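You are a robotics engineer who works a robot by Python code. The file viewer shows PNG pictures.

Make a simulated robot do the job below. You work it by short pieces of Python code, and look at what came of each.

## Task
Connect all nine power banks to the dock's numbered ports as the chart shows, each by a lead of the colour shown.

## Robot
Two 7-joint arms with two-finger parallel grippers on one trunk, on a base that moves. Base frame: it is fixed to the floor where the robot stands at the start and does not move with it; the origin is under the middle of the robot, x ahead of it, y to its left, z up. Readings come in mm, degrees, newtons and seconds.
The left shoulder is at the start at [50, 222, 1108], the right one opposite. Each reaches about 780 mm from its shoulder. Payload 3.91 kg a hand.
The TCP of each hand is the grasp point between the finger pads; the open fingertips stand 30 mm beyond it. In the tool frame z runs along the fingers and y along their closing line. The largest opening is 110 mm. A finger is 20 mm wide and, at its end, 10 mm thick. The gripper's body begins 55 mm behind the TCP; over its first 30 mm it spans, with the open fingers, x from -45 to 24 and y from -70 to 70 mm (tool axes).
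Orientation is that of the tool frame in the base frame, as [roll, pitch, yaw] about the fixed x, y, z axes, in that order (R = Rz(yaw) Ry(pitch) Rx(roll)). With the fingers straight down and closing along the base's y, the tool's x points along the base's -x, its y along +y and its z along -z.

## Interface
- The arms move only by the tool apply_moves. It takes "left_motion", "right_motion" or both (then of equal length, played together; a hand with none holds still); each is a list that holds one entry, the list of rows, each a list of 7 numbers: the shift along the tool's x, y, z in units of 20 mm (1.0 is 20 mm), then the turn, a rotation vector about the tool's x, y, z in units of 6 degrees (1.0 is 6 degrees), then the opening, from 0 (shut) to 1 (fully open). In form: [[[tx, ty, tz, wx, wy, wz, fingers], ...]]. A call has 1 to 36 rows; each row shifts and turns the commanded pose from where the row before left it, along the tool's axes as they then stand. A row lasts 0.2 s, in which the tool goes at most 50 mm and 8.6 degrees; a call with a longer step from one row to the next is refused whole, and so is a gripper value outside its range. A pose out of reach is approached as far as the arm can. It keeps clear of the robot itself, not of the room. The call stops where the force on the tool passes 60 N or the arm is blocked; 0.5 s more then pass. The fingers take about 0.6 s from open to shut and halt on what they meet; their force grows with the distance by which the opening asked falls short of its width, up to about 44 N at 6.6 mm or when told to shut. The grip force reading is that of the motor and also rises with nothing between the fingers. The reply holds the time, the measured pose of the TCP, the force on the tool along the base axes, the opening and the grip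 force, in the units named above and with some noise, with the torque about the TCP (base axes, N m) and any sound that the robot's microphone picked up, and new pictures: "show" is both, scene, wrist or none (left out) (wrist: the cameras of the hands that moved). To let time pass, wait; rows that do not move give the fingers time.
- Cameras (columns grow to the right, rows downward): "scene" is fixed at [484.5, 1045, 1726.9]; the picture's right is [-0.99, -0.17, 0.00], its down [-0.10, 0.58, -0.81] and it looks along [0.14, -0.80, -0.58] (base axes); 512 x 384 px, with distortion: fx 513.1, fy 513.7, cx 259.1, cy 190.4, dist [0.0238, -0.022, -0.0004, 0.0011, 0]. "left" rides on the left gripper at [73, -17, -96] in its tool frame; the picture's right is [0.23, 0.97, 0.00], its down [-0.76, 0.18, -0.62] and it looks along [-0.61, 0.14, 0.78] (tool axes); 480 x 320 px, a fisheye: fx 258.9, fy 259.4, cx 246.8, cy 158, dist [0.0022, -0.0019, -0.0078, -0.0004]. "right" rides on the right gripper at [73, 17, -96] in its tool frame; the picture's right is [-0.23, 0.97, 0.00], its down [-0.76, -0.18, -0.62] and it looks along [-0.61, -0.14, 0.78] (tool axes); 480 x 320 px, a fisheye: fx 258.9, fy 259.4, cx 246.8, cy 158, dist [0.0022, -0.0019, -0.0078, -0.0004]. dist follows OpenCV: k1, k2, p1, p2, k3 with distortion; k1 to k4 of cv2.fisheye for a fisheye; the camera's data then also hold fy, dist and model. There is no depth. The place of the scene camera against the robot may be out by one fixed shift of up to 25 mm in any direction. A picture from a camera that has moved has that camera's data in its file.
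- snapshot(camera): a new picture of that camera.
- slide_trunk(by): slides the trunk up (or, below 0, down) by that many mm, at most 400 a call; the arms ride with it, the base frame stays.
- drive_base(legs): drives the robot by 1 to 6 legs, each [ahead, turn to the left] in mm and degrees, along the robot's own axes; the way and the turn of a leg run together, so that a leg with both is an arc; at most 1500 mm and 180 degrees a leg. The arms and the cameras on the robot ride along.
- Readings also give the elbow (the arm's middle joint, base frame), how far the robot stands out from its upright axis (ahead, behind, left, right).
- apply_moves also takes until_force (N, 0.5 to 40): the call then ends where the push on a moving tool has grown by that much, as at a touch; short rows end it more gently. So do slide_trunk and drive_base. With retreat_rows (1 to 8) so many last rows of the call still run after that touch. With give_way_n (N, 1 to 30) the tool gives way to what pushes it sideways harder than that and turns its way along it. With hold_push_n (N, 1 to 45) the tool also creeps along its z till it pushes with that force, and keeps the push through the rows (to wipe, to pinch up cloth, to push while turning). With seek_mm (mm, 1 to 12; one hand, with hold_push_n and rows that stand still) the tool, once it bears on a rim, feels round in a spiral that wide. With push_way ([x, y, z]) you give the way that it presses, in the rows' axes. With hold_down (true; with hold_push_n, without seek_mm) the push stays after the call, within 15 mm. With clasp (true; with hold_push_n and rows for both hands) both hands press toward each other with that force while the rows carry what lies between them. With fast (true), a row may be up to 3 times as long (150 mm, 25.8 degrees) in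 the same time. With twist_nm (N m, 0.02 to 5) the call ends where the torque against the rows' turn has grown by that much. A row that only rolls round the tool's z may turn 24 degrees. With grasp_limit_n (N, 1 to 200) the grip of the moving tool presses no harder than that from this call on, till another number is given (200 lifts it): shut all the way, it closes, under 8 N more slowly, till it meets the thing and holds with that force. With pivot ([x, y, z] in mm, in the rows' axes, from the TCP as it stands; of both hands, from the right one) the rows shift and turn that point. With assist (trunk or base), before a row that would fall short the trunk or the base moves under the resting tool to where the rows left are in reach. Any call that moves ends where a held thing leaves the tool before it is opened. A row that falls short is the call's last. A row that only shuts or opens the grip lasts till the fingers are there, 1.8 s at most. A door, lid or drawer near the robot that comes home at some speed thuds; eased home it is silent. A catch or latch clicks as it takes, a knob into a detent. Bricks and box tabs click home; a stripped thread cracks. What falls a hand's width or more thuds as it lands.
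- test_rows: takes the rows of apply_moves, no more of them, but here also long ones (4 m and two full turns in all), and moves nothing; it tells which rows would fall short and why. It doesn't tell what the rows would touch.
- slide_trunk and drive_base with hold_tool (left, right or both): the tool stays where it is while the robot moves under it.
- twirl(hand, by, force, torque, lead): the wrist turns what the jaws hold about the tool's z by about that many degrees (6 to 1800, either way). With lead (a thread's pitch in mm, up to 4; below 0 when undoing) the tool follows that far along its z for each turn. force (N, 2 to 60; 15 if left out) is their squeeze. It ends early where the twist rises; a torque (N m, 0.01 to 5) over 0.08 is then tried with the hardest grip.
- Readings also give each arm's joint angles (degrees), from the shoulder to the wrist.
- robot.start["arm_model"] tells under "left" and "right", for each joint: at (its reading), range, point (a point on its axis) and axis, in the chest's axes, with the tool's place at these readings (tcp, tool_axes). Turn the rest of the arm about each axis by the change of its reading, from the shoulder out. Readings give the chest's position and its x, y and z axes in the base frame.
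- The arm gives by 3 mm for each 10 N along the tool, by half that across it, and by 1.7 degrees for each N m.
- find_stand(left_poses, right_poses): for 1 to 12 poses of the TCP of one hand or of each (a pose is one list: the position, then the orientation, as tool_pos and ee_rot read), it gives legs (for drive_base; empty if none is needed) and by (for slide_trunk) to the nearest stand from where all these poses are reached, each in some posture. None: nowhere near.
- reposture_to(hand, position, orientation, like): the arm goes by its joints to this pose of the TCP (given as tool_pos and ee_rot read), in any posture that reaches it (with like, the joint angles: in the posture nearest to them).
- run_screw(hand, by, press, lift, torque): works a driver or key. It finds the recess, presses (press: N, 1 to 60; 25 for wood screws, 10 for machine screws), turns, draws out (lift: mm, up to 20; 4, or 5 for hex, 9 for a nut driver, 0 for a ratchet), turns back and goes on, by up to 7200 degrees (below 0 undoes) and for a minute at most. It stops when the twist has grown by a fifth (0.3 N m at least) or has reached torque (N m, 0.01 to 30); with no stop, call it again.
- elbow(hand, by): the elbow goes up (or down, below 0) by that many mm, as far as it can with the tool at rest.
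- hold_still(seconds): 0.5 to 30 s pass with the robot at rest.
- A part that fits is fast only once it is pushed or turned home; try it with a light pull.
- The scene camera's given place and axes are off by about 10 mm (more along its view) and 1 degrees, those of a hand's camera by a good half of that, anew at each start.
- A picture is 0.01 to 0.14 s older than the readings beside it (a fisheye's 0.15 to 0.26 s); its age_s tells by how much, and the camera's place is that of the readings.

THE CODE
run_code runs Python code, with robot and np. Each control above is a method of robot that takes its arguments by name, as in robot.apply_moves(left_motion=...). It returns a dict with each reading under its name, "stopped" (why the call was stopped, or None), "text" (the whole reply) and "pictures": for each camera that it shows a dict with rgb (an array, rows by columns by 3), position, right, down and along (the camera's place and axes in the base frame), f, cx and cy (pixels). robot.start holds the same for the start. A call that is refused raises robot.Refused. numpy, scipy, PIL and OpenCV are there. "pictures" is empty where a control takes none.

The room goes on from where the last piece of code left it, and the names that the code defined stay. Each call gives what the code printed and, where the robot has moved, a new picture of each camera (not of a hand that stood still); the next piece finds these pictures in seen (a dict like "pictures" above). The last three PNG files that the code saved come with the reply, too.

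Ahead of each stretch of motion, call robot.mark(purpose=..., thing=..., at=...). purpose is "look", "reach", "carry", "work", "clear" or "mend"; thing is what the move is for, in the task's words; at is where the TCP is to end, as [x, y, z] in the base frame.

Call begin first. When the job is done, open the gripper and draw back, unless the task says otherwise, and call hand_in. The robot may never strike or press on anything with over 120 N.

Request:
begin()

```text
The code runs in /workdir/runs/start0.
time: 0.0
left_tool_pos: [375.6, 149.9, 1286.2]
left_ee_rot: [-180.0, -0.1, -179.7]
left_force: [0.4, 0.5, 0.5]
left_wrist_torque: [0.01, 0.04, -0.02]
left_grip_width: 109.8
left_grip_force: 0.0
left_joint angles: [148.1, 25.8, -106.5, 72.4, -42.5, 115.2, -130.1]
left_elbow: [202.6, 334.0, 1337.5]
right_tool_pos: [255.2, -114.3, 1214.5]
right_ee_rot: [-179.9, -0.1, -180.0]
right_force: [0.8, 0.8, 0.4]
right_wrist_torque: [0.02, 0.03, 0.01]
right_grip_width: 110.2
right_grip_force: 0.1
right_joint angles: [127.0, 33.1, -67.5, 107.8, -42.6, 115.2, -87.4]
right_elbow: [253.7, -365.6, 1269.3]
trunk travel left (down, up): [-350.0, 132.0]
robot x, y, heading: [1.8, 1.4, -0.1]
stands out: [423.0, 293.0, 406.0, 436.0]
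chest position: [-0.4, 0.1, 1108.6]
chest axes: [[1.0, 0.0, 0.0], [0.0, 1.0, 0.0], [0.0, 0.0, 1.0]]
at 0 s; pictures: scene, right, left
```

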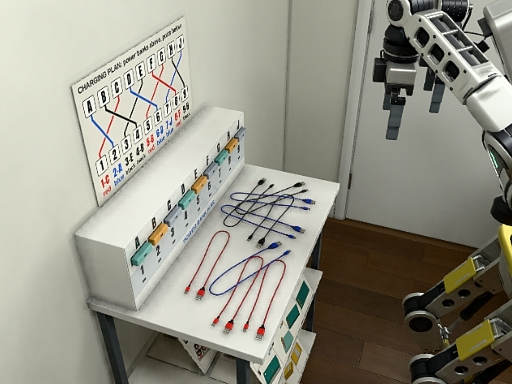

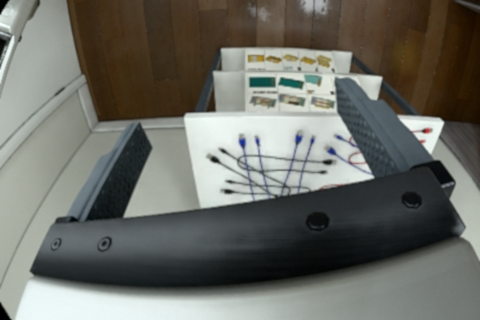

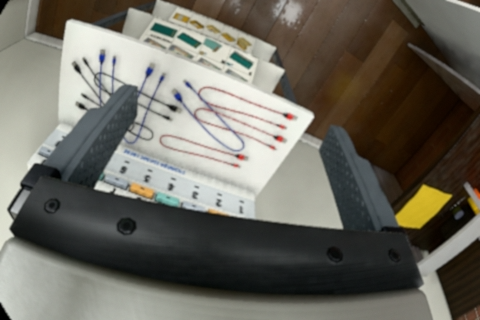

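```python
import cv2, json
from PIL import Image
print(robot.start.keys())
for k,v in robot.start.items():
    if k not in('pictures','text'): print(k, v)
for k,p in robot.start['pictures'].items():
    print(k,{a:b for a,b in p.items() if a!='rgb'})
sc=robot.start['pictures']['scene']['rgb']
def up(im,box,s,name):
    x0,y0,x1,y1=box
    c=cv2.resize(np.ascontiguousarray(im[y0:y1,x0:x1]),None,fx=s,fy=s,interpolation=cv2.INTER_CUBIC)
    Image.fromarray(c).save(name); return c
up(sc,(60,0,220,220),5,'a.png')
up(sc,(110,110,270,320),5,'b.png')
up(sc,(170,160,340,360),5,'c.png')
print([m for m in dir(robot) if not m.startswith('_')])
```

```text
dict_keys(['stopped', 'text', 'time', 'left_tool_pos', 'left_ee_rot', 'left_force', 'left_wrist_torque', 'left_grip_width', 'left_grip_force', 'left_joint angles', 'left_elbow', 'right_tool_pos', 'right_ee_rot', 'right_force', 'right_wrist_torque', 'right_grip_width', 'right_grip_force', 'right_joint angles', 'right_elbow', 'trunk travel left (down, up)', 'robot x, y, heading', 'stands out', 'chest position', 'chest axes', 'pictures', 'arm_model'])
stopped None
time 0.0
left_tool_pos [375.6, 149.9, 1286.2]
left_ee_rot [-180.0, -0.1, -179.7]
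left_force [0.4, 0.5, 0.5]
left_wrist_torque [0.01, 0.04, -0.02]
left_grip_width 109.8
left_grip_force 0.0
left_joint angles [148.1, 25.8, -106.5, 72.4, -42.5, 115.2, -130.1]
left_elbow [202.6, 334.0, 1337.5]
right_tool_pos [255.2, -114.3, 1214.5]
right_ee_rot [-179.9, -0.1, -180.0]
right_force [0.8, 0.8, 0.4]
right_wrist_torque [0.02, 0.03, 0.01]
right_grip_width 110.2
right_grip_force 0.1
right_joint angles [127.0, 33.1, -67.5, 107.8, -42.6, 115.2, -87.4]
right_elbow [253.7, -365.6, 1269.3]
trunk travel left (down, up) [-350.0, 132.0]
robot x, y, heading [1.8, 1.4, -0.1]
stands out [423.0, 293.0, 406.0, 436.0]
chest position [-0.4, 0.1, 1108.6]
chest axes [[1.0, 0.0, 0.0], [0.0, 1.0, 0.0], [0.0, 0.0, 1.0]]
arm_model {'left': {'at': [148.09, 25.83, -106.46, 72.4, -42.53, 115.16, -130.09], 'range': [[-66.0, 170.0], [-23.0, 147.0], [-147.0, 147.0], [2.0, 144.0], [-164.0, 164.0], [-115.0, 115.0], [-172.0, 172.0]], 'point': [[50.0, 157.8, 0.0], [50.0, 222.2, 0.0], [92.5, 261.1, 68.2], [200.8, 334.7, 231.5], [260.9, 284.5, 284.1], [375.2, 149.2, 367.6], [375.3, 149.1, 312.6]], 'axis': [[0.0, -1.0, 0.0], [-0.8488, 0.0, 0.5287], [-0.4758, -0.4358, -0.764], [0.7488, 0.255, -0.6118], [-0.5837, 0.691, -0.4264], [0.764, 0.6452, -0.0005], [-0.0005, 0.0013, 1.0]], 'slides': [False, False, False, False, False, False, False], 'tcp': [375.3, 148.9, 177.6], 'tool_axes': [[-1.0, -0.0016, -0.0005], [-0.0016, 1.0, -0.0013], [0.0005, -0.0013, -1.0]]}, 'right': {'at': [126.98, 33.06, -67.47, 107.82, -42.57, 115.16, -87.41], 'range': [[-66.0, 170.0], [-23.0, 147.0], [-147.0, 147.0], [2.0, 144.0], [-164.0, 164.0], [-115.0, 115.0], [-172.0, 172.0]], 'point': [[50.0, -157.8, 0.0], [50.0, -222.2, 0.0], [109.8, -270.9, 45.0], [252.7, -369.1, 162.2], [262.7, -291.4, 214.8], [254.6, -114.4, 298.1],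 [254.6, -114.4, 243.1]], 'axis': [[0.0, -1.0, 0.0], [0.6015, 0.0, -0.7988], [0.6695, -0.5455, 0.5041], [-0.7226, -0.3211, 0.6121], [-0.0411, 0.904, 0.4257], [-0.999, -0.0454, 0.0], [-0.0001, 0.0005, -1.0]], 'slides': [False, False, False, False, False, False, False], 'tcp': [254.6, -114.3, 108.1], 'tool_axes': [[-1.0, -0.0002, 0.0001], [-0.0002, 1.0, 0.0005], [-0.0001, 0.0005, -1.0]]}}
scene {'position': array([ 484.5, 1045. , 1726.9]), 'right': array([-0.9852, -0.1712,  0.    ]), 'down': array([-0.1001,  0.5761, -0.8112]), 'along': array([ 0.1389, -0.7992, -0.5848]), 'f': 513.1, 'cx': 259.1, 'cy': 190.4, 'fy': 513.7, 'dist': array([ 0.0238, -0.022 , -0.0004,  0.0011,  0.    ]), 'model': 'radial', 'age_s': 0.024}
right {'position': array([ 182.3,  -96.7, 1311.9]), 'right': array([2.278e-01, 9.737e-01, 3.000e-04]), 'down': array([ 0.7616, -0.1784,  0.6231]), 'along': array([ 0.6068, -0.1417, -0.7822]), 'f': 258.9, 'cx': 246.8, 'cy': 158.0, 'fy': 259.4, 'dist': array([ 0.0022, -0.0019, -0.0078, -0.0004]), 'model': 'fisheye', 'age_s': 0.172}
left {'position': array([ 301. ,  132.6, 1382.6]), 'right': array([-0.2285,  0.9736, -0.0019]), 'down': array([0.7607, 0.1799, 0.6237]), 'along': array([ 0.6076,  0.141 , -0.7816]), 'f': 258.9, 'cx': 246.8, 'cy': 158.0, 'fy': 259.4, 'dist': array([ 0.0022, -0.0019, -0.0078, -0.0004]), 'model': 'fisheye', 'age_s': 0.202}
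['Refused', 'start']
at 0 s; pictures: a.png, b.png, c.png
```

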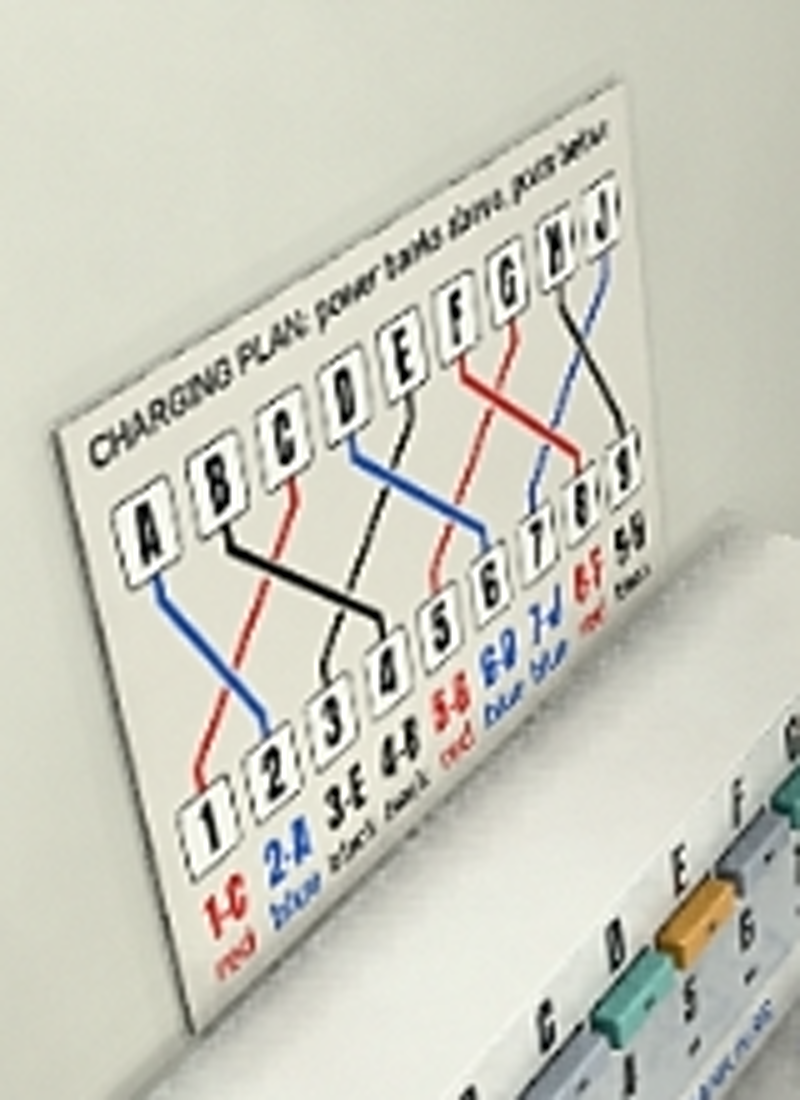

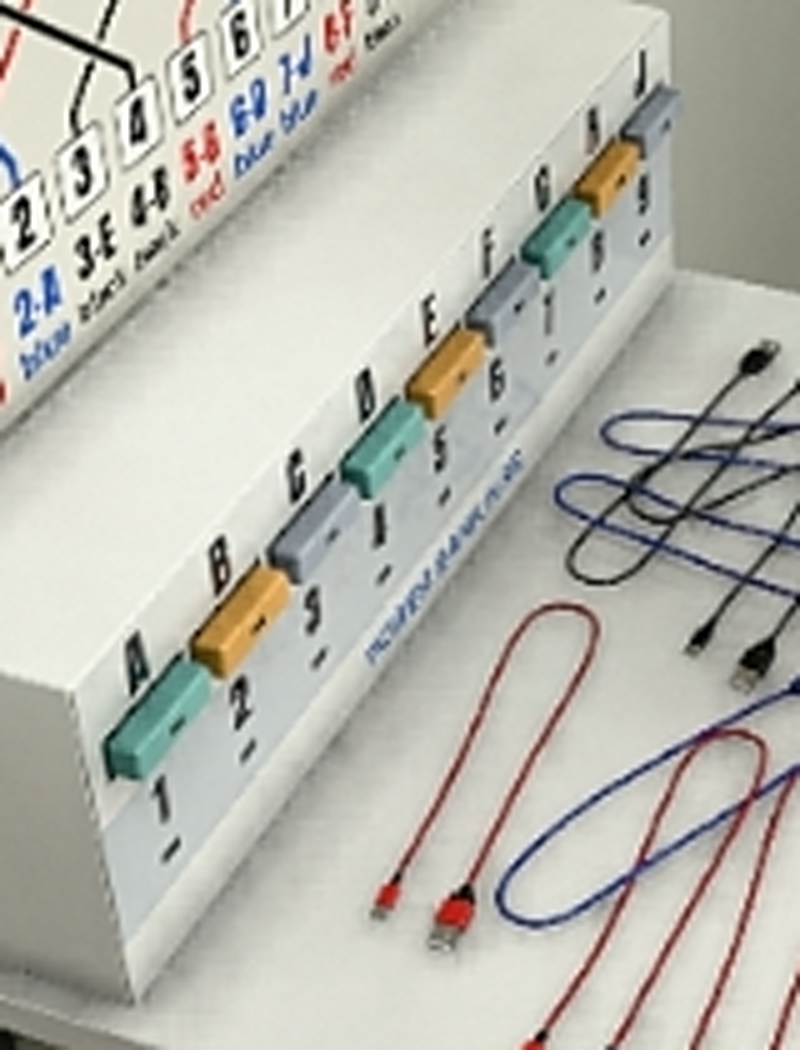

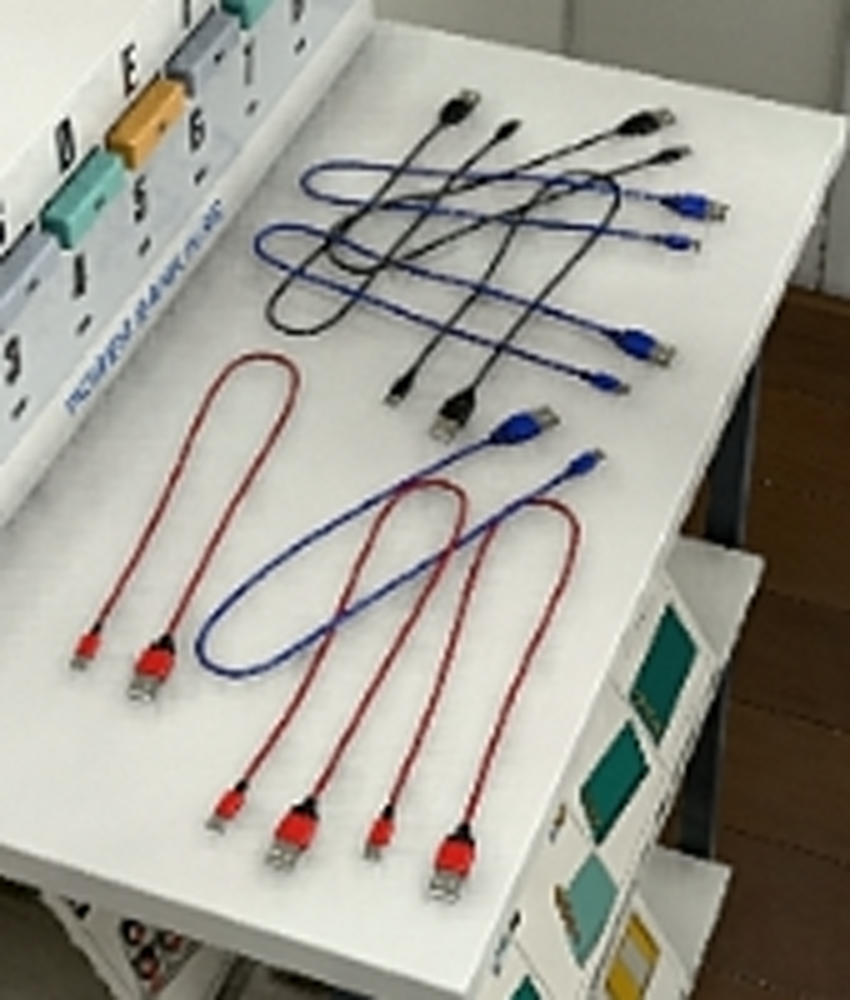

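```python
from scipy.spatial.transform import Rotation as Rot
from scipy.optimize import least_squares
np.set_printoptions(precision=2,suppress=True,linewidth=160)
def camR(p):
    R=np.array([p['right'],p['down'],p['along']],float)
    u,s,vt=np.linalg.svd(R); return u@vt
def proj(p,X):
    X=np.atleast_2d(np.array(X,float)); c=(X-p['position'])@camR(p).T
    d=p['dist']
    if p['model']=='fisheye':
        r=np.hypot(c[:,0],c[:,1]); th=np.arctan2(r,c[:,2])
        td=th*(1+d[0]*th**2+d[1]*th**4+d[2]*th**6+d[3]*th**8)
        s=td/np.maximum(r,1e-9)
        return np.c_[p['f']*c[:,0]*s+p['cx'],p['fy']*c[:,1]*s+p['cy']]
    x=c[:,0]/c[:,2];y=c[:,1]/c[:,2];r2=x*x+y*y
    k=1+d[0]*r2+d[1]*r2**2+d[4]*r2**3
    xd=x*k+2*d[2]*x*y+d[3]*(r2+2*x*x); yd=y*k+d[2]*(r2+2*y*y)+2*d[3]*x*y
    return np.c_[p['f']*xd+p['cx'],p['fy']*yd+p['cy']]
def ray(p,uv):
    uv=np.atleast_2d(np.array(uv,float)); d=p['dist']
    x=(uv[:,0]-p['cx'])/p['f'];y=(uv[:,1]-p['cy'])/p['fy']
    if p['model']=='fisheye':
        td=np.hypot(x,y); th=td.copy()
        for _ in range(20): th=td/(1+d[0]*th**2+d[1]*th**4+d[2]*th**6+d[3]*th**8)
        s=np.sin(th)/np.maximum(td,1e-9)
        c=np.c_[x*s,y*s,np.cos(th)]
    else:
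        K=np.array([[p['f'],0,p['cx']],[0,p['fy'],p['cy']],[0,0,1]])
        n=cv2.undistortPoints(uv.reshape(-1,1,2),K,np.array(d)).reshape(-1,2)
        c=np.c_[n,np.ones(len(n))]; c/=np.linalg.norm(c,axis=1)[:,None]
    return c@camR(p)
def onz(p,uv,z):
    r=ray(p,uv); t=(z-p['position'][2])/r[:,2]; return p['position']+r*t[:,None]
def tri(obs):
    A=np.zeros((3,3));b=np.zeros(3)
    for p,uv in obs:
        r=ray(p,uv)[0]; M=np.eye(3)-np.outer(r,r); A+=M;b+=M@p['position']
    X=np.linalg.solve(A,b)
    return X,[ (proj(p,X)[0]-uv) for p,uv in obs]
S0=robot.start['pictures']
def crop(im,box,s,name=None,grid=10):
    x0,y0,x1,y1=box
    c=cv2.resize(np.ascontiguousarray(im[y0:y1,x0:x1]),None,fx=s,fy=s,interpolation=cv2.INTER_CUBIC)
    if grid:
        for x in range((x0//grid+1)*grid,x1,grid):
            X=int((x-x0+.5)*s); cv2.line(c,(X,0),(X,8),(255,0,255),1)
            if x%(2*grid)==0: cv2.putText(c,str(x),(X-12,20),0,.4,(255,0,255),1)
        for y in range((y0//grid+1)*grid,y1,grid):
            Y=int((y-y0+.5)*s); cv2.line(c,(0,Y),(8,Y),(255,0,255),1)
            if y%(2*grid)==0: cv2.putText(c,str(y),(10,Y+4),0,.4,(255,0,255),1)
    if name: Image.fromarray(c).save(name)
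    return c
crop(S0['left']['rgb'],(20,0,330,230),4,'a.png')
crop(S0['right']['rgb'],(170,90,460,220),4,'b.png')
crop(S0['scene']['rgb'],(60,90,360,384),4,'c.png')
```

```text
at 0 s; pictures: a.png, b.png, c.png
```

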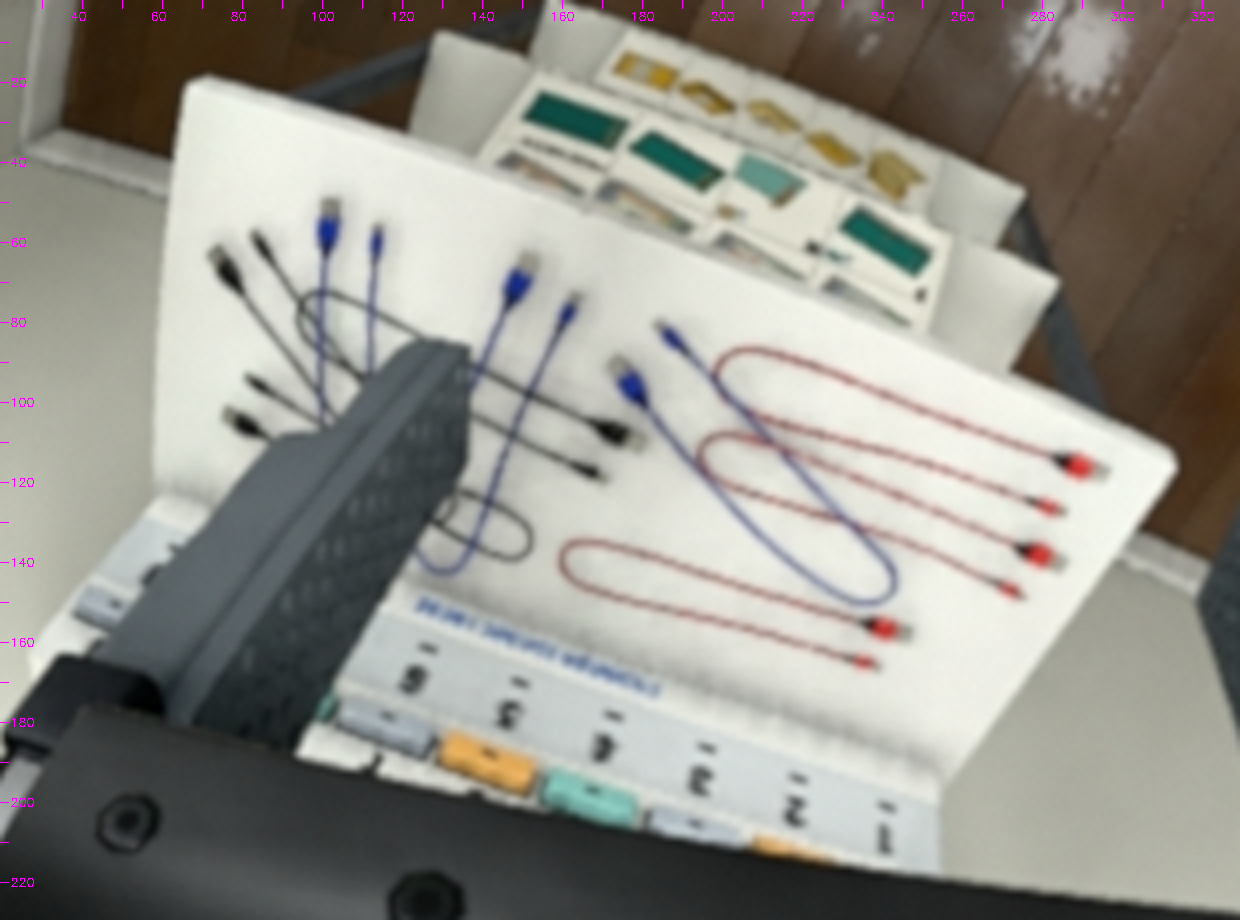

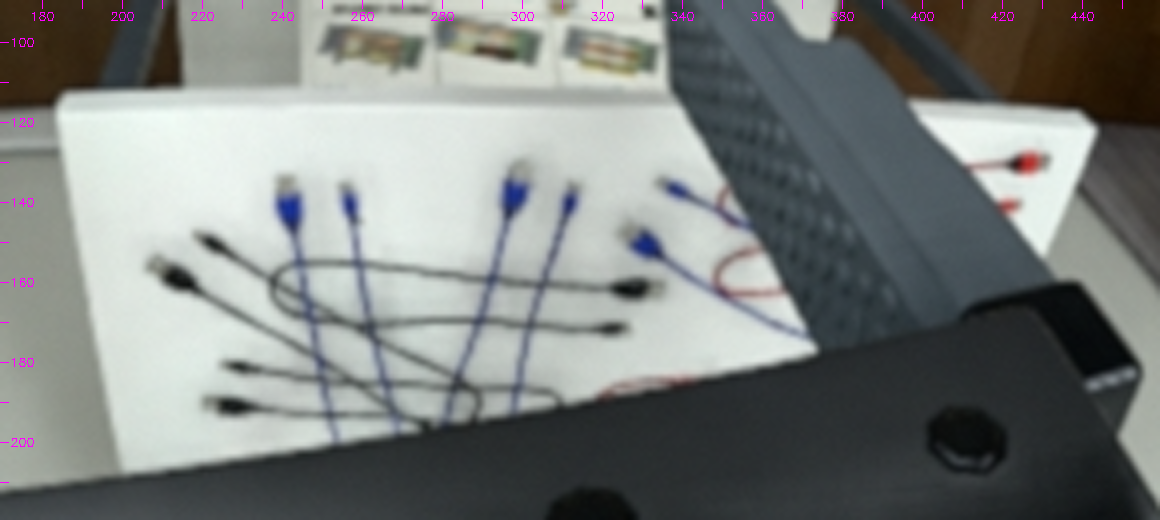

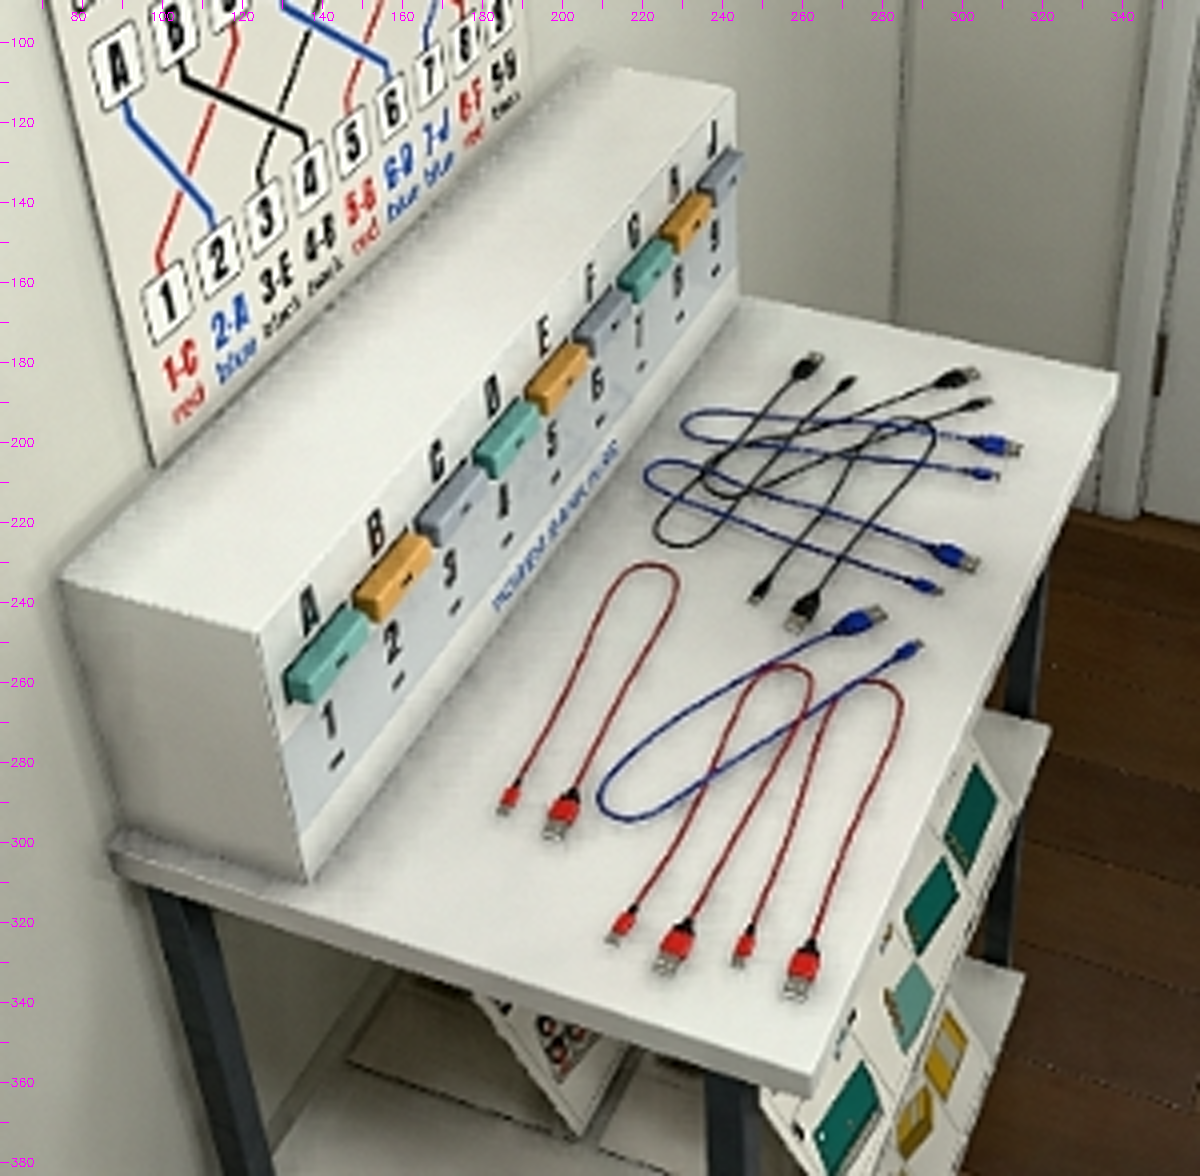

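```python
def P4(x,y,x0,y0,s=4): return np.array([x/s-0.5+x0,y/s-0.5+y0])
sc=lambda x,y:(S0['scene'],P4(x,y,60,90))
lf=lambda x,y:(S0['left'],P4(x,y,20,0))
rt=lambda x,y:(S0['right'],P4(x,y,170,90))
pts={
'blue1A':[sc(995,445),lf(328,231),rt(289,210)],
'blue1C':[sc(983,473),lf(377,243),rt(350,203)],
'blue2A':[sc(950,555),lf(517,283),rt(515,192)],
'blue2C':[sc(925,585),lf(569,313),rt(571,203)],
'blue3A':[sc(855,624),lf(630,384),rt(644,245)],
'blue3C':[sc(906,652),lf(671,337),rt(675,189)],
'blk1A':[sc(803,368),lf(246,424),rt(233,405)],
'blk2A':[sc(952,379),lf(226,272),rt(175,278)],
'blk3A':[sc(805,606),lf(614,433),rt(633,289)],
'blk3C':[sc(762,587),lf(590,472),rt(613,328)],
'red1A':[sc(565,810),lf(884,629)],
'red2A':[sc(677,943),lf(1039,555)],
'red3A':[sc(803,967),lf(1079,467),rt(1028,162)],
'cornerR':[sc(1116,376),lf(188,90),rt(58,105)],
'cornerL':[sc(812,1075),lf(1176,468),rt(1096,128)],
'p1':[sc(337,759),lf(886,807)],
'p2':[sc(398,680),lf(798,779)],
'p3':[sc(456,606),lf(707,748)],
'p4':[sc(507,540),lf(614,716)],
'p5':[sc(555,477),lf(520,683)],
'p6':[sc(600,420),lf(428,649)],
'D':[sc(519,441),lf(593,790)],
'E':[sc(570,381),lf(489,753)],
'C':[sc(466,508),lf(696,825)],
'F':[sc(615,327),lf(388,718)],
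}
for k,v in pts.items():
    X,r=tri(v); print(k,X,np.array(r).ravel(), tri(v[1:])[0] if len(v)==3 else '')
```

```text
blue1A [ 538.41 -196.6   790.67] [ 3.77  2.52 -0.23  4.03 -1.56  1.48] [ 522.1  -187.79  807.38]
blue1C [ 542.98 -159.34  790.92] [ 4.11  2.81 -0.22  4.03 -1.65  1.95] [ 526.66 -151.93  806.39]
blue2A [556.17 -58.69 793.71] [ 4.37  2.88 -0.07  3.89 -1.75  2.16] [540.03 -54.69 808.18]
blue2C [570.63 -23.73 794.19] [ 4.04  2.8  -0.42  3.73 -1.4   1.7 ] [556.17 -21.02 806.11]
blue3A [613.36  21.61 793.39] [ 3.79  2.45  0.09  3.79 -1.67  1.12] [595.23  22.77 810.34]
blue3C [575.08  43.82 793.53] [ 4.16  2.69 -0.12  3.56 -1.56  1.77] [560.02  44.62 806.75]
blk1A [ 701.09 -281.16  782.84] [ 3.12  2.67  0.28  4.01 -1.92  0.79] [ 673.12 -265.21  807.32]
blk2A [ 579.78 -286.46  782.78] [ 3.84  2.75  0.26  4.28 -2.06  1.6 ] [ 556.97 -270.43  806.89]
blk3A [649.31  13.27 795.03] [ 3.62  2.91 -0.28  3.34 -1.38  1.48] [633.32  15.04 806.85]
blk3C [682.47  -1.58 794.08] [ 3.33  2.96 -0.31  3.07 -1.28  1.47] [666.8    0.59 804.62]
red1A [766.72 217.94 794.5 ] [ 2.12  2.25 -1.31  2.21] 
red2A [676.18 307.29 798.34] [ 2.67  2.26 -1.44  2.45] 
red3A [600.47 313.77 800.58] [ 3.82  2.61 -0.52  2.22 -0.84  1.43] [590.95 311.05 806.63]
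cornerR [ 448.04 -320.41  775.82] [ 4.96  3.29  0.17  3.31 -1.93  4.46] [ 432.95 -307.15  791.08]
cornerL [585.43 378.4  796.15] [ 3.59  2.39 -0.5   1.72 -0.66  1.39] [578.11 376.23 800.1 ]
p1 [894.38 249.19 848.11] [ 1.51  2.05 -0.98  1.65] 
p2 [881.61 177.7  846.32] [ 1.46  2.06 -1.05  1.74] 
p3 [867.23 105.59 845.39] [ 1.5   2.18 -1.18  1.93] 
p4 [855.02  32.87 842.43] [ 1.43  2.17 -1.23  1.98] 
p5 [842.19 -41.17 840.46] [ 1.39  2.21 -1.31  2.07] 
p6 [ 829.16 -115.7   837.56] [ 1.29  2.15 -1.32  2.04] 
D [839.04  36.5  930.3 ] [ 1.25  2.19 -1.27  2.01] 
E [825.42 -37.46 927.83] [ 1.12  2.08 -1.27  1.96] 
C [851.84 109.52 932.18] [ 1.16  1.93 -1.06  1.72] 
F [ 813.52 -111.32  925.25] [ 0.85  1.71 -1.08  1.61]
at 0 s; pictures: none, as the robot has not moved
```

```python
import time
crop(S0['scene']['rgb'],(360,0,512,160),6,'a.png')
crop(S0['scene']['rgb'],(360,200,512,384),6,'b.png')
p=S0['scene']
for uv in [(403,303),(410,362),(385,100)]:
    r=ray(p,uv)[0]
    for y in (150,100,50,0,-50,-100):
        t=(y-p['position'][1])/r[1]; print(uv,p['position']+t*r)
AM=robot.start['arm_model']
def fk(h,q,full=False):
    m=AM[h]; R=np.eye(3); t=np.zeros(3); pts=[];axs=[]
    for i in range(7):
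        a=np.array(m['axis'][i]);a=a/np.linalg.norm(a); c=np.array(m['point'][i])
        pts.append(R@c+t);axs.append(R@a)
        Ri=Rot.from_rotvec(a*np.radians(q[i]-m['at'][i])).as_matrix()
        t=R@(c-Ri@c)+t; R=R@Ri
    P=R@np.array(m['tcp'])+t; Rt=R@np.array(m['tool_axes']).T
    return (P,Rt,np.array(pts),np.array(axs)) if full else (P,Rt)
for h in('left','right'):
    print(fk(h,np.zeros(7),True))
```

```text
(403, 303) [288.02 150.   781.09]
(403, 303) [277.04 100.   728.25]
(403, 303) [266.06  50.   675.41]
(403, 303) [255.09   0.   622.57]
(403, 303) [244.11 -50.   569.74]
(403, 303) [ 233.13 -100.    516.9 ]
(410, 362) [235.79 150.   563.72]
(410, 362) [221.9  100.   498.73]
(410, 362) [208.    50.   433.75]
(410, 362) [194.11   0.   368.77]
(410, 362) [180.22 -50.   303.79]
(410, 362) [ 166.32 -100.    238.81]
(385, 100) [ 404.19  150.   1306.64]
(385, 100) [ 399.7   100.   1283.16]
(385, 100) [ 395.21   50.   1259.68]
(385, 100) [ 390.72    0.   1236.2 ]
(385, 100) [ 386.24  -50.   1212.72]
(385, 100) [ 381.75 -100.   1189.24]
(array([  49.76,  222.2 , -775.65]), array([[-1., -0.,  0.],
       [-0.,  1., -0.],
       [-0., -0., -1.]]), array([[  50.  ,  157.8 ,    0.  ],
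       [  50.  ,  222.2 ,    0.  ],
       [  49.97,  222.2 ,  -89.28],
       [  69.88,  222.27, -297.65],
       [  49.91,  222.25, -389.84],
       [  49.89,  222.27, -585.65],
       [  49.82,  222.23, -640.65]]), array([[ 0., -1.,  0.],
       [ 1.,  0., -0.],
       [ 0., -0.,  1.],
       [ 0., -1., -0.],
       [ 0., -0.,  1.],
       [ 0., -1., -0.],
       [-0.,  0.,  1.]]))
(array([  50.03, -222.29, -775.62]), array([[-1.,  0.,  0.],
       [ 0.,  1., -0.],
       [-0., -0., -1.]]), array([[  50.  , -157.8 ,    0.  ],
       [  50.  , -222.2 ,    0.  ],
       [  49.98, -222.19,  -89.29],
       [  69.93, -222.21, -297.62],
       [  49.93, -222.24, -389.84],
       [  49.97, -222.31, -585.62],
       [  50.  , -222.31, -640.62]]), array([[ 0., -1.,  0.],
       [-1.,  0.,  0.],
       [-0., -0., -1.],
       [-0., -1.,  0.],
       [-0., -0., -1.],
       [-0., -1.,  0.],
       [ 0., -0., -1.]]))
at 0 s; pictures: a.png, b.png
```

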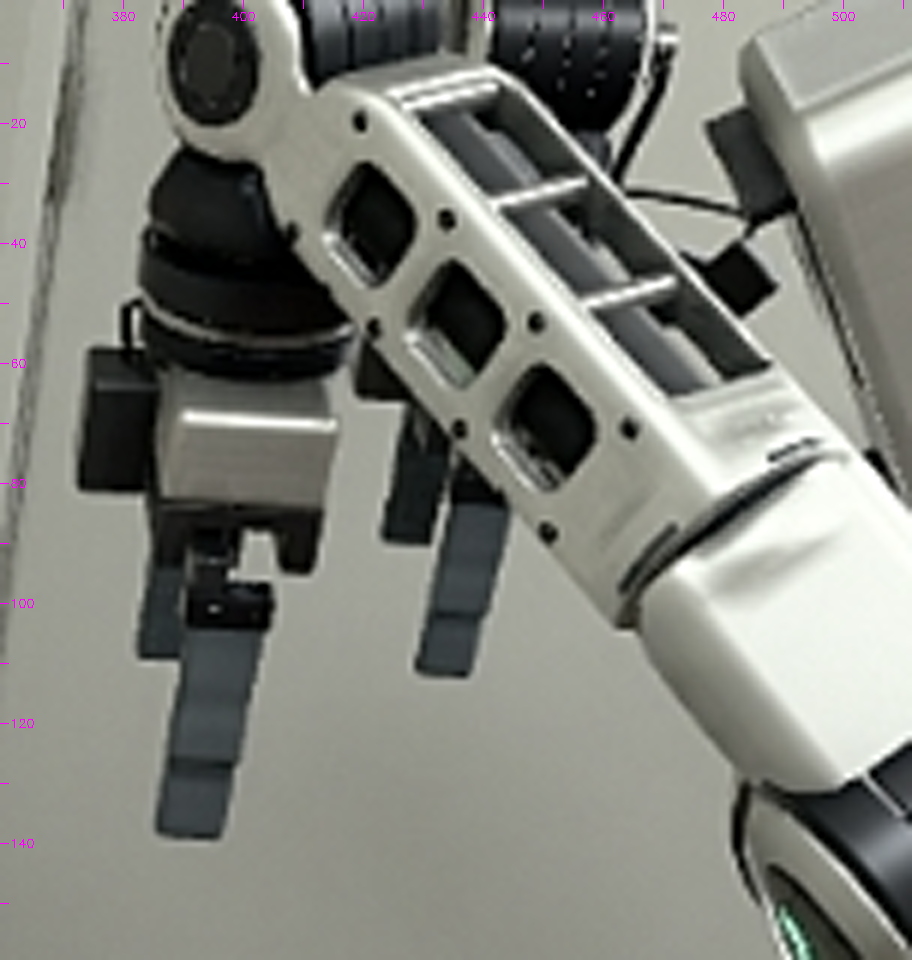

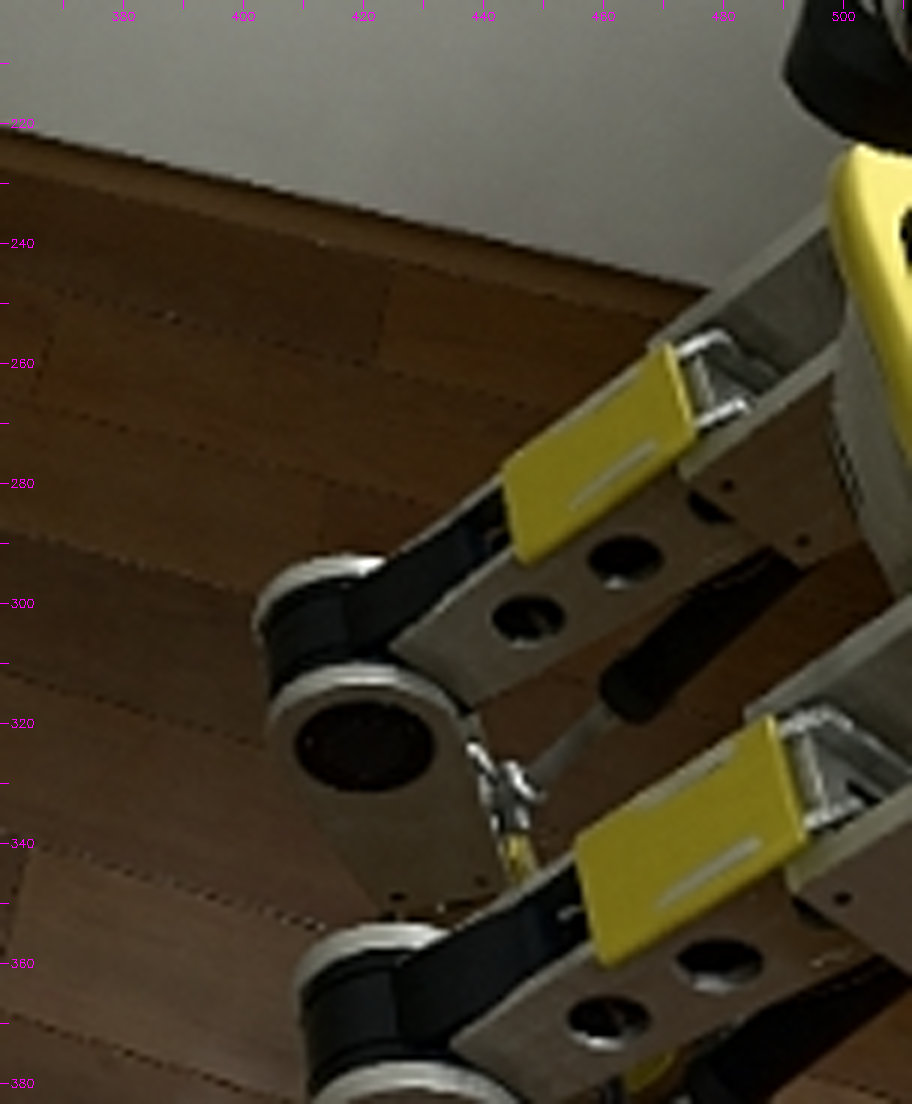

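```python
def Rtool(head,tilt,roll=0):
    # plug points along heading 'head' (deg); fingers lean forward by 'tilt'; camera on the cable's side
    h=np.radians(head);t=np.radians(tilt)
    f=np.array([np.cos(h),np.sin(h),0]);l=np.array([-np.sin(h),np.cos(h),0]);u=np.array([0,0,1.])
    z=f*np.sin(t)-u*np.cos(t); x=np.cross(l,z)
    R=np.c_[x,l,z]
    return Rot.from_rotvec(f*np.radians(roll)).as_matrix()@R
def ik(h,P,R,q0,w=0.02,it=60,qref=None):
    lo,hi=np.array(AM[h]['range']).T
    qref=q0 if qref is None else qref
    def res(q):
        p,r=fk(h,q)
        return np.r_[(p-P),Rot.from_matrix(r@R.T).as_rotvec()*200,w*(q-qref)]
    def jac(q):
        p,r,pts,axs=fk(h,q,True)
        J=np.r_[np.cross(axs,p-pts).T,axs.T*200]*np.pi/180
        return np.r_[J,w*np.eye(7)]
    s=least_squares(res,np.clip(q0,lo+.01,hi-.01),jac,bounds=(lo,hi),max_nfev=it)
    r=res(s.x); return s.x,np.linalg.norm(r[:3]),np.degrees(np.linalg.norm(r[3:6])/200)
# in chest axes for a stand 635 mm from the dock's face, port 5 at +95
D=635;B5=95;ZC=1160
def tgt(a,b,z,head,tilt):
    R=Rtool(head,tilt); return np.array([D+a,B5+b,z-ZC])-30*R[:,2],R
T={'red1':(-120,240,812,90,35),'red2':(-225,315,812,90,35),'red3':(-300,305,812,90,35),
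'blue3':(-245,20,812,-135,35),'blue2':(-285,-65,812,-200,35),'blue2+':(-285,-65,812,160,35),'blue1':(-280,-200,812,-170,35),
'blk3':(-205,20,812,95,35),'blk2':(-230,-280,812,-125,35),'blk1':(-115,-255,812,-85,35)}
for k in range(1,10):
    T['p%d'%k]=(-12,(5-k)*75,858,0,35)
for k in range(1,10):
    T['c%d'%k]=(-32,(5-k)*75,940,0,8)
seeds={'left':[np.array([60,50,-50,80,70,-60,20.]),np.array([60,50,-50,80,-110,60,-160.])],
'right':[np.array([60,50,-50,80,70,-60,20.]),np.array([60,50,-50,80,-110,60,-160.])]}
for k,v in T.items():
    P,R=tgt(*v); s=k
    for h in('left','right'):
        q,e,er=ik(h,P,R,seeds[h][0])
        s+=' | %s %s e%.0f,%.0f'%(h[0],np.round(q).astype(int),e,er)
    print(s)
print(onz(S0['scene'],[(400,227),(500,247),(345,219)],0))
```

```text
red1 | l [  52   30  -59   73   27 -108  119] e0,0 | r [ 67 -23 -90  34  92 -39 -41] e61,10
red2 | l [  36   52  -51  101   31 -109  124] e0,0 | r [ 61 -23 -90  51  71 -36 -18] e78,12
red3 | l [  27   62  -52  118   34 -111  135] e0,0 | r [ 56 -23 -90  59  60 -41  -7] e56,10
blue3 | l [ 50  35 -61  84  93 -92 -94] e0,0 | r [  55  -23  -53   39   38 -115  172] e54,19
blue2 | l [  66  -23   46    2  -49 -115  172] e56,17 | r [  56    9  -71   72   89  -98 -100] e0,0
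blue2+ | l [  66  -23   46    2  -49 -115  172] e56,17 | r [  56    9  -71   72   89  -98 -100] e0,0
blue1 | l [  60  -12  -71   47   84 -101 -113] e0,0 | r [  83  -23  147   39 -143  -99  172] e53,13
blk3 | l [  67    9  -90   76   58 -115  163] e0,0 | r [ 55  11 -73  80  74 -63 -37] e0,0
blk2 | l [ 58 -12 -67  48  81 -78 -75] e0,0 | r [  65   20  -84   71   69 -115  172] e19,6
blk1 | l [ 60  -6 -67  48  74 -60 -43] e0,0 | r [  57    6  -66   62   25 -113  127] e0,0
p1 | l [ 54  53 -56  73  59 -54  18] e0,0 | r [ 71 -23 -90  44  36 -44  77] e156,28
p2 | l [ 54  47 -57  80  49 -59  31] e0,0 | r [ 72 -23 -90  42  38 -49  75] e106,21
p3 | l [ 55  40 -60  83  42 -65  40] e0,0 | r [ 73 -23 -90  38  41 -54  72] e61,13
p4 | l [ 57  31 -63  83  36 -70  48] e0,0 | r [ 74 -23 -90  33  44 -59  67] e22,5
p5 | l [ 60  20 -66  78  32 -73  54] e0,0 | r [ 69 -15 -76  42  31 -68  61] e0,0
p6 | l [ 63   8 -70  69  30 -74  58] e0,0 | r [ 64   1 -72  62  30 -73  60] e0,0
p7 | l [ 66  -6 -73  54  30 -72  61] e0,0 | r [ 61  14 -68  74  31 -74  56] e0,0
p8 | l [ 75 -23 -90  29  46 -61  63] e3,1 | r [ 59  25 -65  81  34 -72  51] e0,0
p9 | l [ 73 -23 -90  35  42 -57  69] e39,9 | r [ 56  35 -61  84  38 -68  44] e0,0
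c1 | l [ 77  40 -60  49  67 -92   4] e0,0 | r [ 85 -23 -90  42  76 -52  67] e157,33
c2 | l [ 76  36 -61  58  67 -93  17] e0,0 | r [ 87 -23 -90  38  78 -59  62] e112,26
c3 | l [ 76  30 -63  62  66 -95  26] e0,0 | r [ 88 -23 -90  33  80 -66  57] e73,18
c4 | l [ 77  22 -65  61  65 -95  34] e0,0 | r [ 89 -23 -90  26  82 -74  50] e40,11
c5 | l [ 79  11 -66  55  63 -95  39] e0,0 | r [ 89 -23 -89  16  84 -80  40] e14,4
c6 | l [ 81  -2 -67  43  61 -93  40] e0,0 | r [ 83 -11 -66  30  60 -90  39] e0,0
c7 | l [ 88 -23 -76  10  71 -84  33] e2,1 | r [ 80   5 -67  50  62 -94  40] e0,0
c8 | l [ 89 -23 -90  21  83 -77  45] e25,7 | r [ 78  16 -66  59  64 -95  37] e0,0
c9 | l [ 89 -23 -90  30  81 -70  53] e55,14 | r [ 77  26 -64  62  66 -95  31] e0,0
[[  113.38 -1119.16     0.  ]
 [ -366.42 -1046.31     0.  ]
 [  398.38 -1136.72     0.  ]]
at 0 s; pictures: none, as the robot has not moved
```

```python
def Rrpy(e): return Rot.from_euler('xyz',e,degrees=True).as_matrix()
def pose(r,h): return np.array(r[h+'_tool_pos'],float),Rrpy(r[h+'_ee_rot'])
def fingerlines(w):
    L=[]
    for s in(1,-1):
        y0=s*w/2;y1=s*(w/2+10)
        c=[(10,y0,30),(-10,y0,30),(-10,y1,30),(10,y1,30)]
        for i in range(4): L.append((c[i],c[(i+1)%4]))
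        for i in range(4): L.append((c[i],(c[i][0],c[i][1],-30 if i<2 else 10)))
    return np.array(L,float)
def overlay(p,lines,box,s,name,col=(255,255,0),c=None):
    if c is None: c=crop(p['rgb'],box,s)
    for a,b in lines:
        X=a+(b-a)*np.linspace(0,1,8)[:,None]
        uv=(proj(p,X)-box[:2]+.5)*s-.5
        cv2.polylines(c,[np.round(uv*16).astype(np.int32)],False,col,1,cv2.LINE_AA,4)
    if name: Image.fromarray(c).save(name)
    return c
for h,n in(('left','a.png'),('right','b.png')):
    P,R=pose(robot.start,h); p=S0[h]
    print(h,(p['position']-P)@R, camR(p)@R)
    overlay(p,fingerlines(110)@R.T+P,(40,50,440,250),3,n)
L=np.concatenate([fingerlines(110)@pose(robot.start,h)[1].T+pose(robot.start,h)[0] for h in('left','right')])
overlay(S0['scene'],L,(360,60,480,160),8,'c.png');
print(tri([sc(1049,727),lf(437,32)]),tri([sc(1024,973),lf(545,0)]))
```

```text
left [ 74.86 -16.91 -96.27] [[ 0.22  0.97  0.  ]
 [-0.76  0.18 -0.63]
 [-0.61  0.14  0.78]]
right [ 73.07  17.43 -97.3 ] [[-0.23  0.97 -0.  ]
 [-0.76 -0.18 -0.62]
 [-0.61 -0.14  0.78]]
(array([ 472.46, -301.29,  403.11]), [array([4.73, 2.45]), array([-1.95,  4.41])]) (array([ 472.62, -304.33,   60.48]), [array([4.5 , 2.07]), array([-1.48,  3.44])])
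at 0 s; pictures: a.png, b.png, c.png
```

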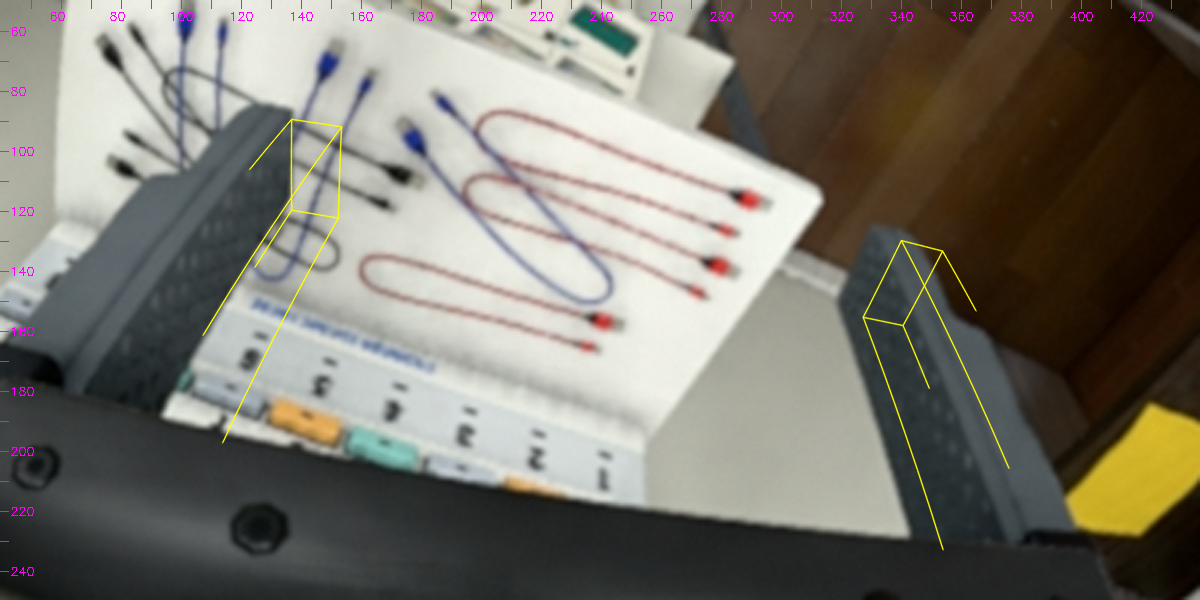

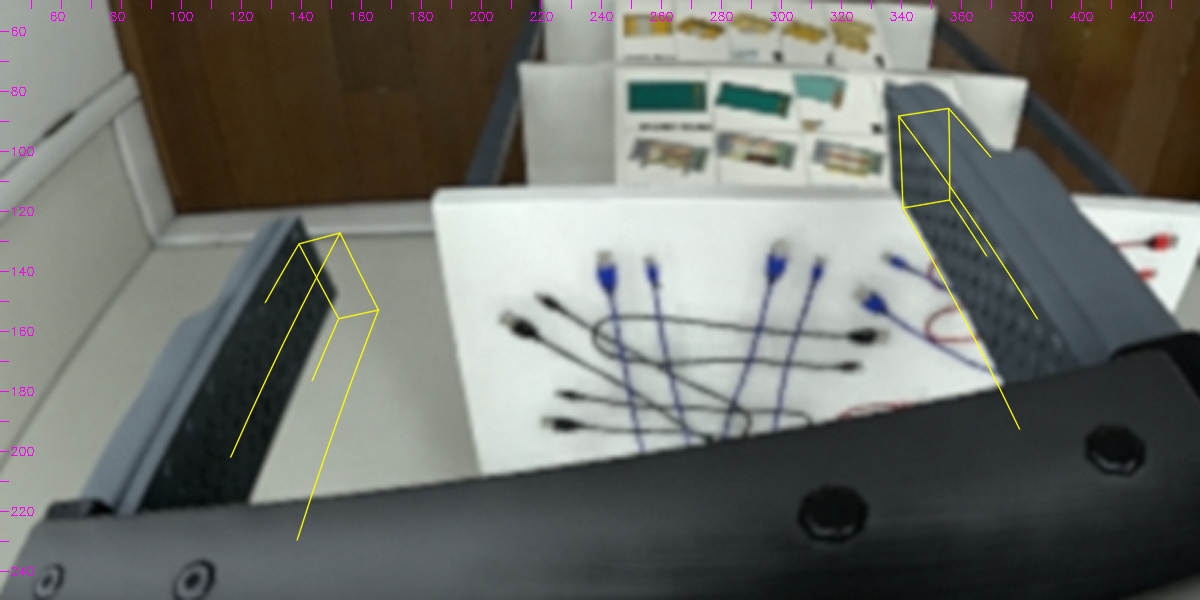

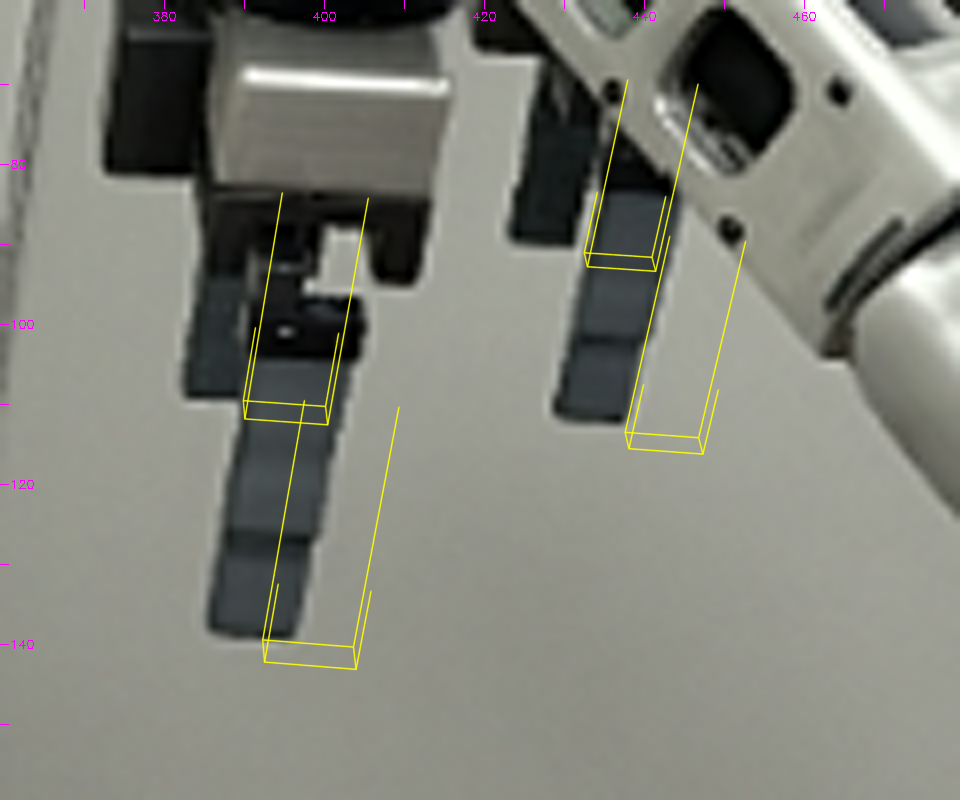

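```python
rs=[robot.snapshot(camera='left') for _ in range(6)]
print(rs[0].keys()); print(rs[0]['text'])
for r in rs:
    p=r['pictures']['left']
    print(r.get('time'),r.get('left_tool_pos'),r.get('left_ee_rot'),p['position'],p['along'],p['right'])
print(np.std([r['pictures']['left']['rgb'].astype(float) for r in rs],axis=0).mean())
print(rs[0]['pictures']['left']['along'].tolist())
```

```text
dict_keys(['stopped', 'text', 'taken', 'pictures'])
taken
None None None [ 301.   132.6 1382.6] [ 0.61  0.14 -0.78] [-0.23  0.97 -0.  ]
None None None [ 301.   132.6 1382.6] [ 0.61  0.14 -0.78] [-0.23  0.97 -0.  ]
None None None [ 301.   132.6 1382.6] [ 0.61  0.14 -0.78] [-0.23  0.97 -0.  ]
None None None [ 301.   132.6 1382.6] [ 0.61  0.14 -0.78] [-0.23  0.97 -0.  ]
None None None [ 301.   132.6 1382.6] [ 0.61  0.14 -0.78] [-0.23  0.97 -0.  ]
None None None [ 301.   132.6 1382.6] [ 0.61  0.14 -0.78] [-0.23  0.97 -0.  ]
4.939168873313427
[0.6076, 0.141, -0.7816]
at 0 s; pictures: none, as the robot has not moved
```

```python
def snap(cam,n=12):
    rs=[robot.snapshot(camera=cam)['pictures'][cam] for _ in range(n)]
    p=dict(rs[-1]); f=np.mean([r['rgb'].astype(np.float32) for r in rs],axis=0)
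    p['f32']=f; p['rgb']=np.clip(f+.5,0,255).astype(np.uint8); p['cam']=cam
    return p
t=time.time()
V0={c:snap(c,20) for c in('scene','left','right')}
print(time.time()-t)
def tile(ims,name,cols=2):
    H=max(i.shape[0] for i in ims);W=max(i.shape[1] for i in ims)
    rows=(len(ims)+cols-1)//cols
    o=np.zeros((rows*H,cols*W,3),np.uint8)
    for k,i in enumerate(ims): o[k//cols*H:k//cols*H+i.shape[0],k%cols*W:k%cols*W+i.shape[1]]=i
    Image.fromarray(o).save(name)
def gam(im,g=.6): return (255*(im/255.)**g).astype(np.uint8)
tile([crop(gam(V0['left']['rgb']),(105,75,155,125),10,grid=5),crop(gam(V0['left']['rgb']),(305,115,355,165),10,grid=5),
crop(gam(V0['right']['rgb']),(115,112,165,162),10,grid=5),crop(gam(V0['right']['rgb']),(320,68,370,118),10,grid=5)],'a.png')
crop(V0['scene']['rgb'],(210,165,330,255),10,'b.png')
crop(V0['scene']['rgb'],(175,225,305,345),9,'c.png');
```

```text
33.2189998626709
at 0 s; pictures: a.png, b.png, c.png
```

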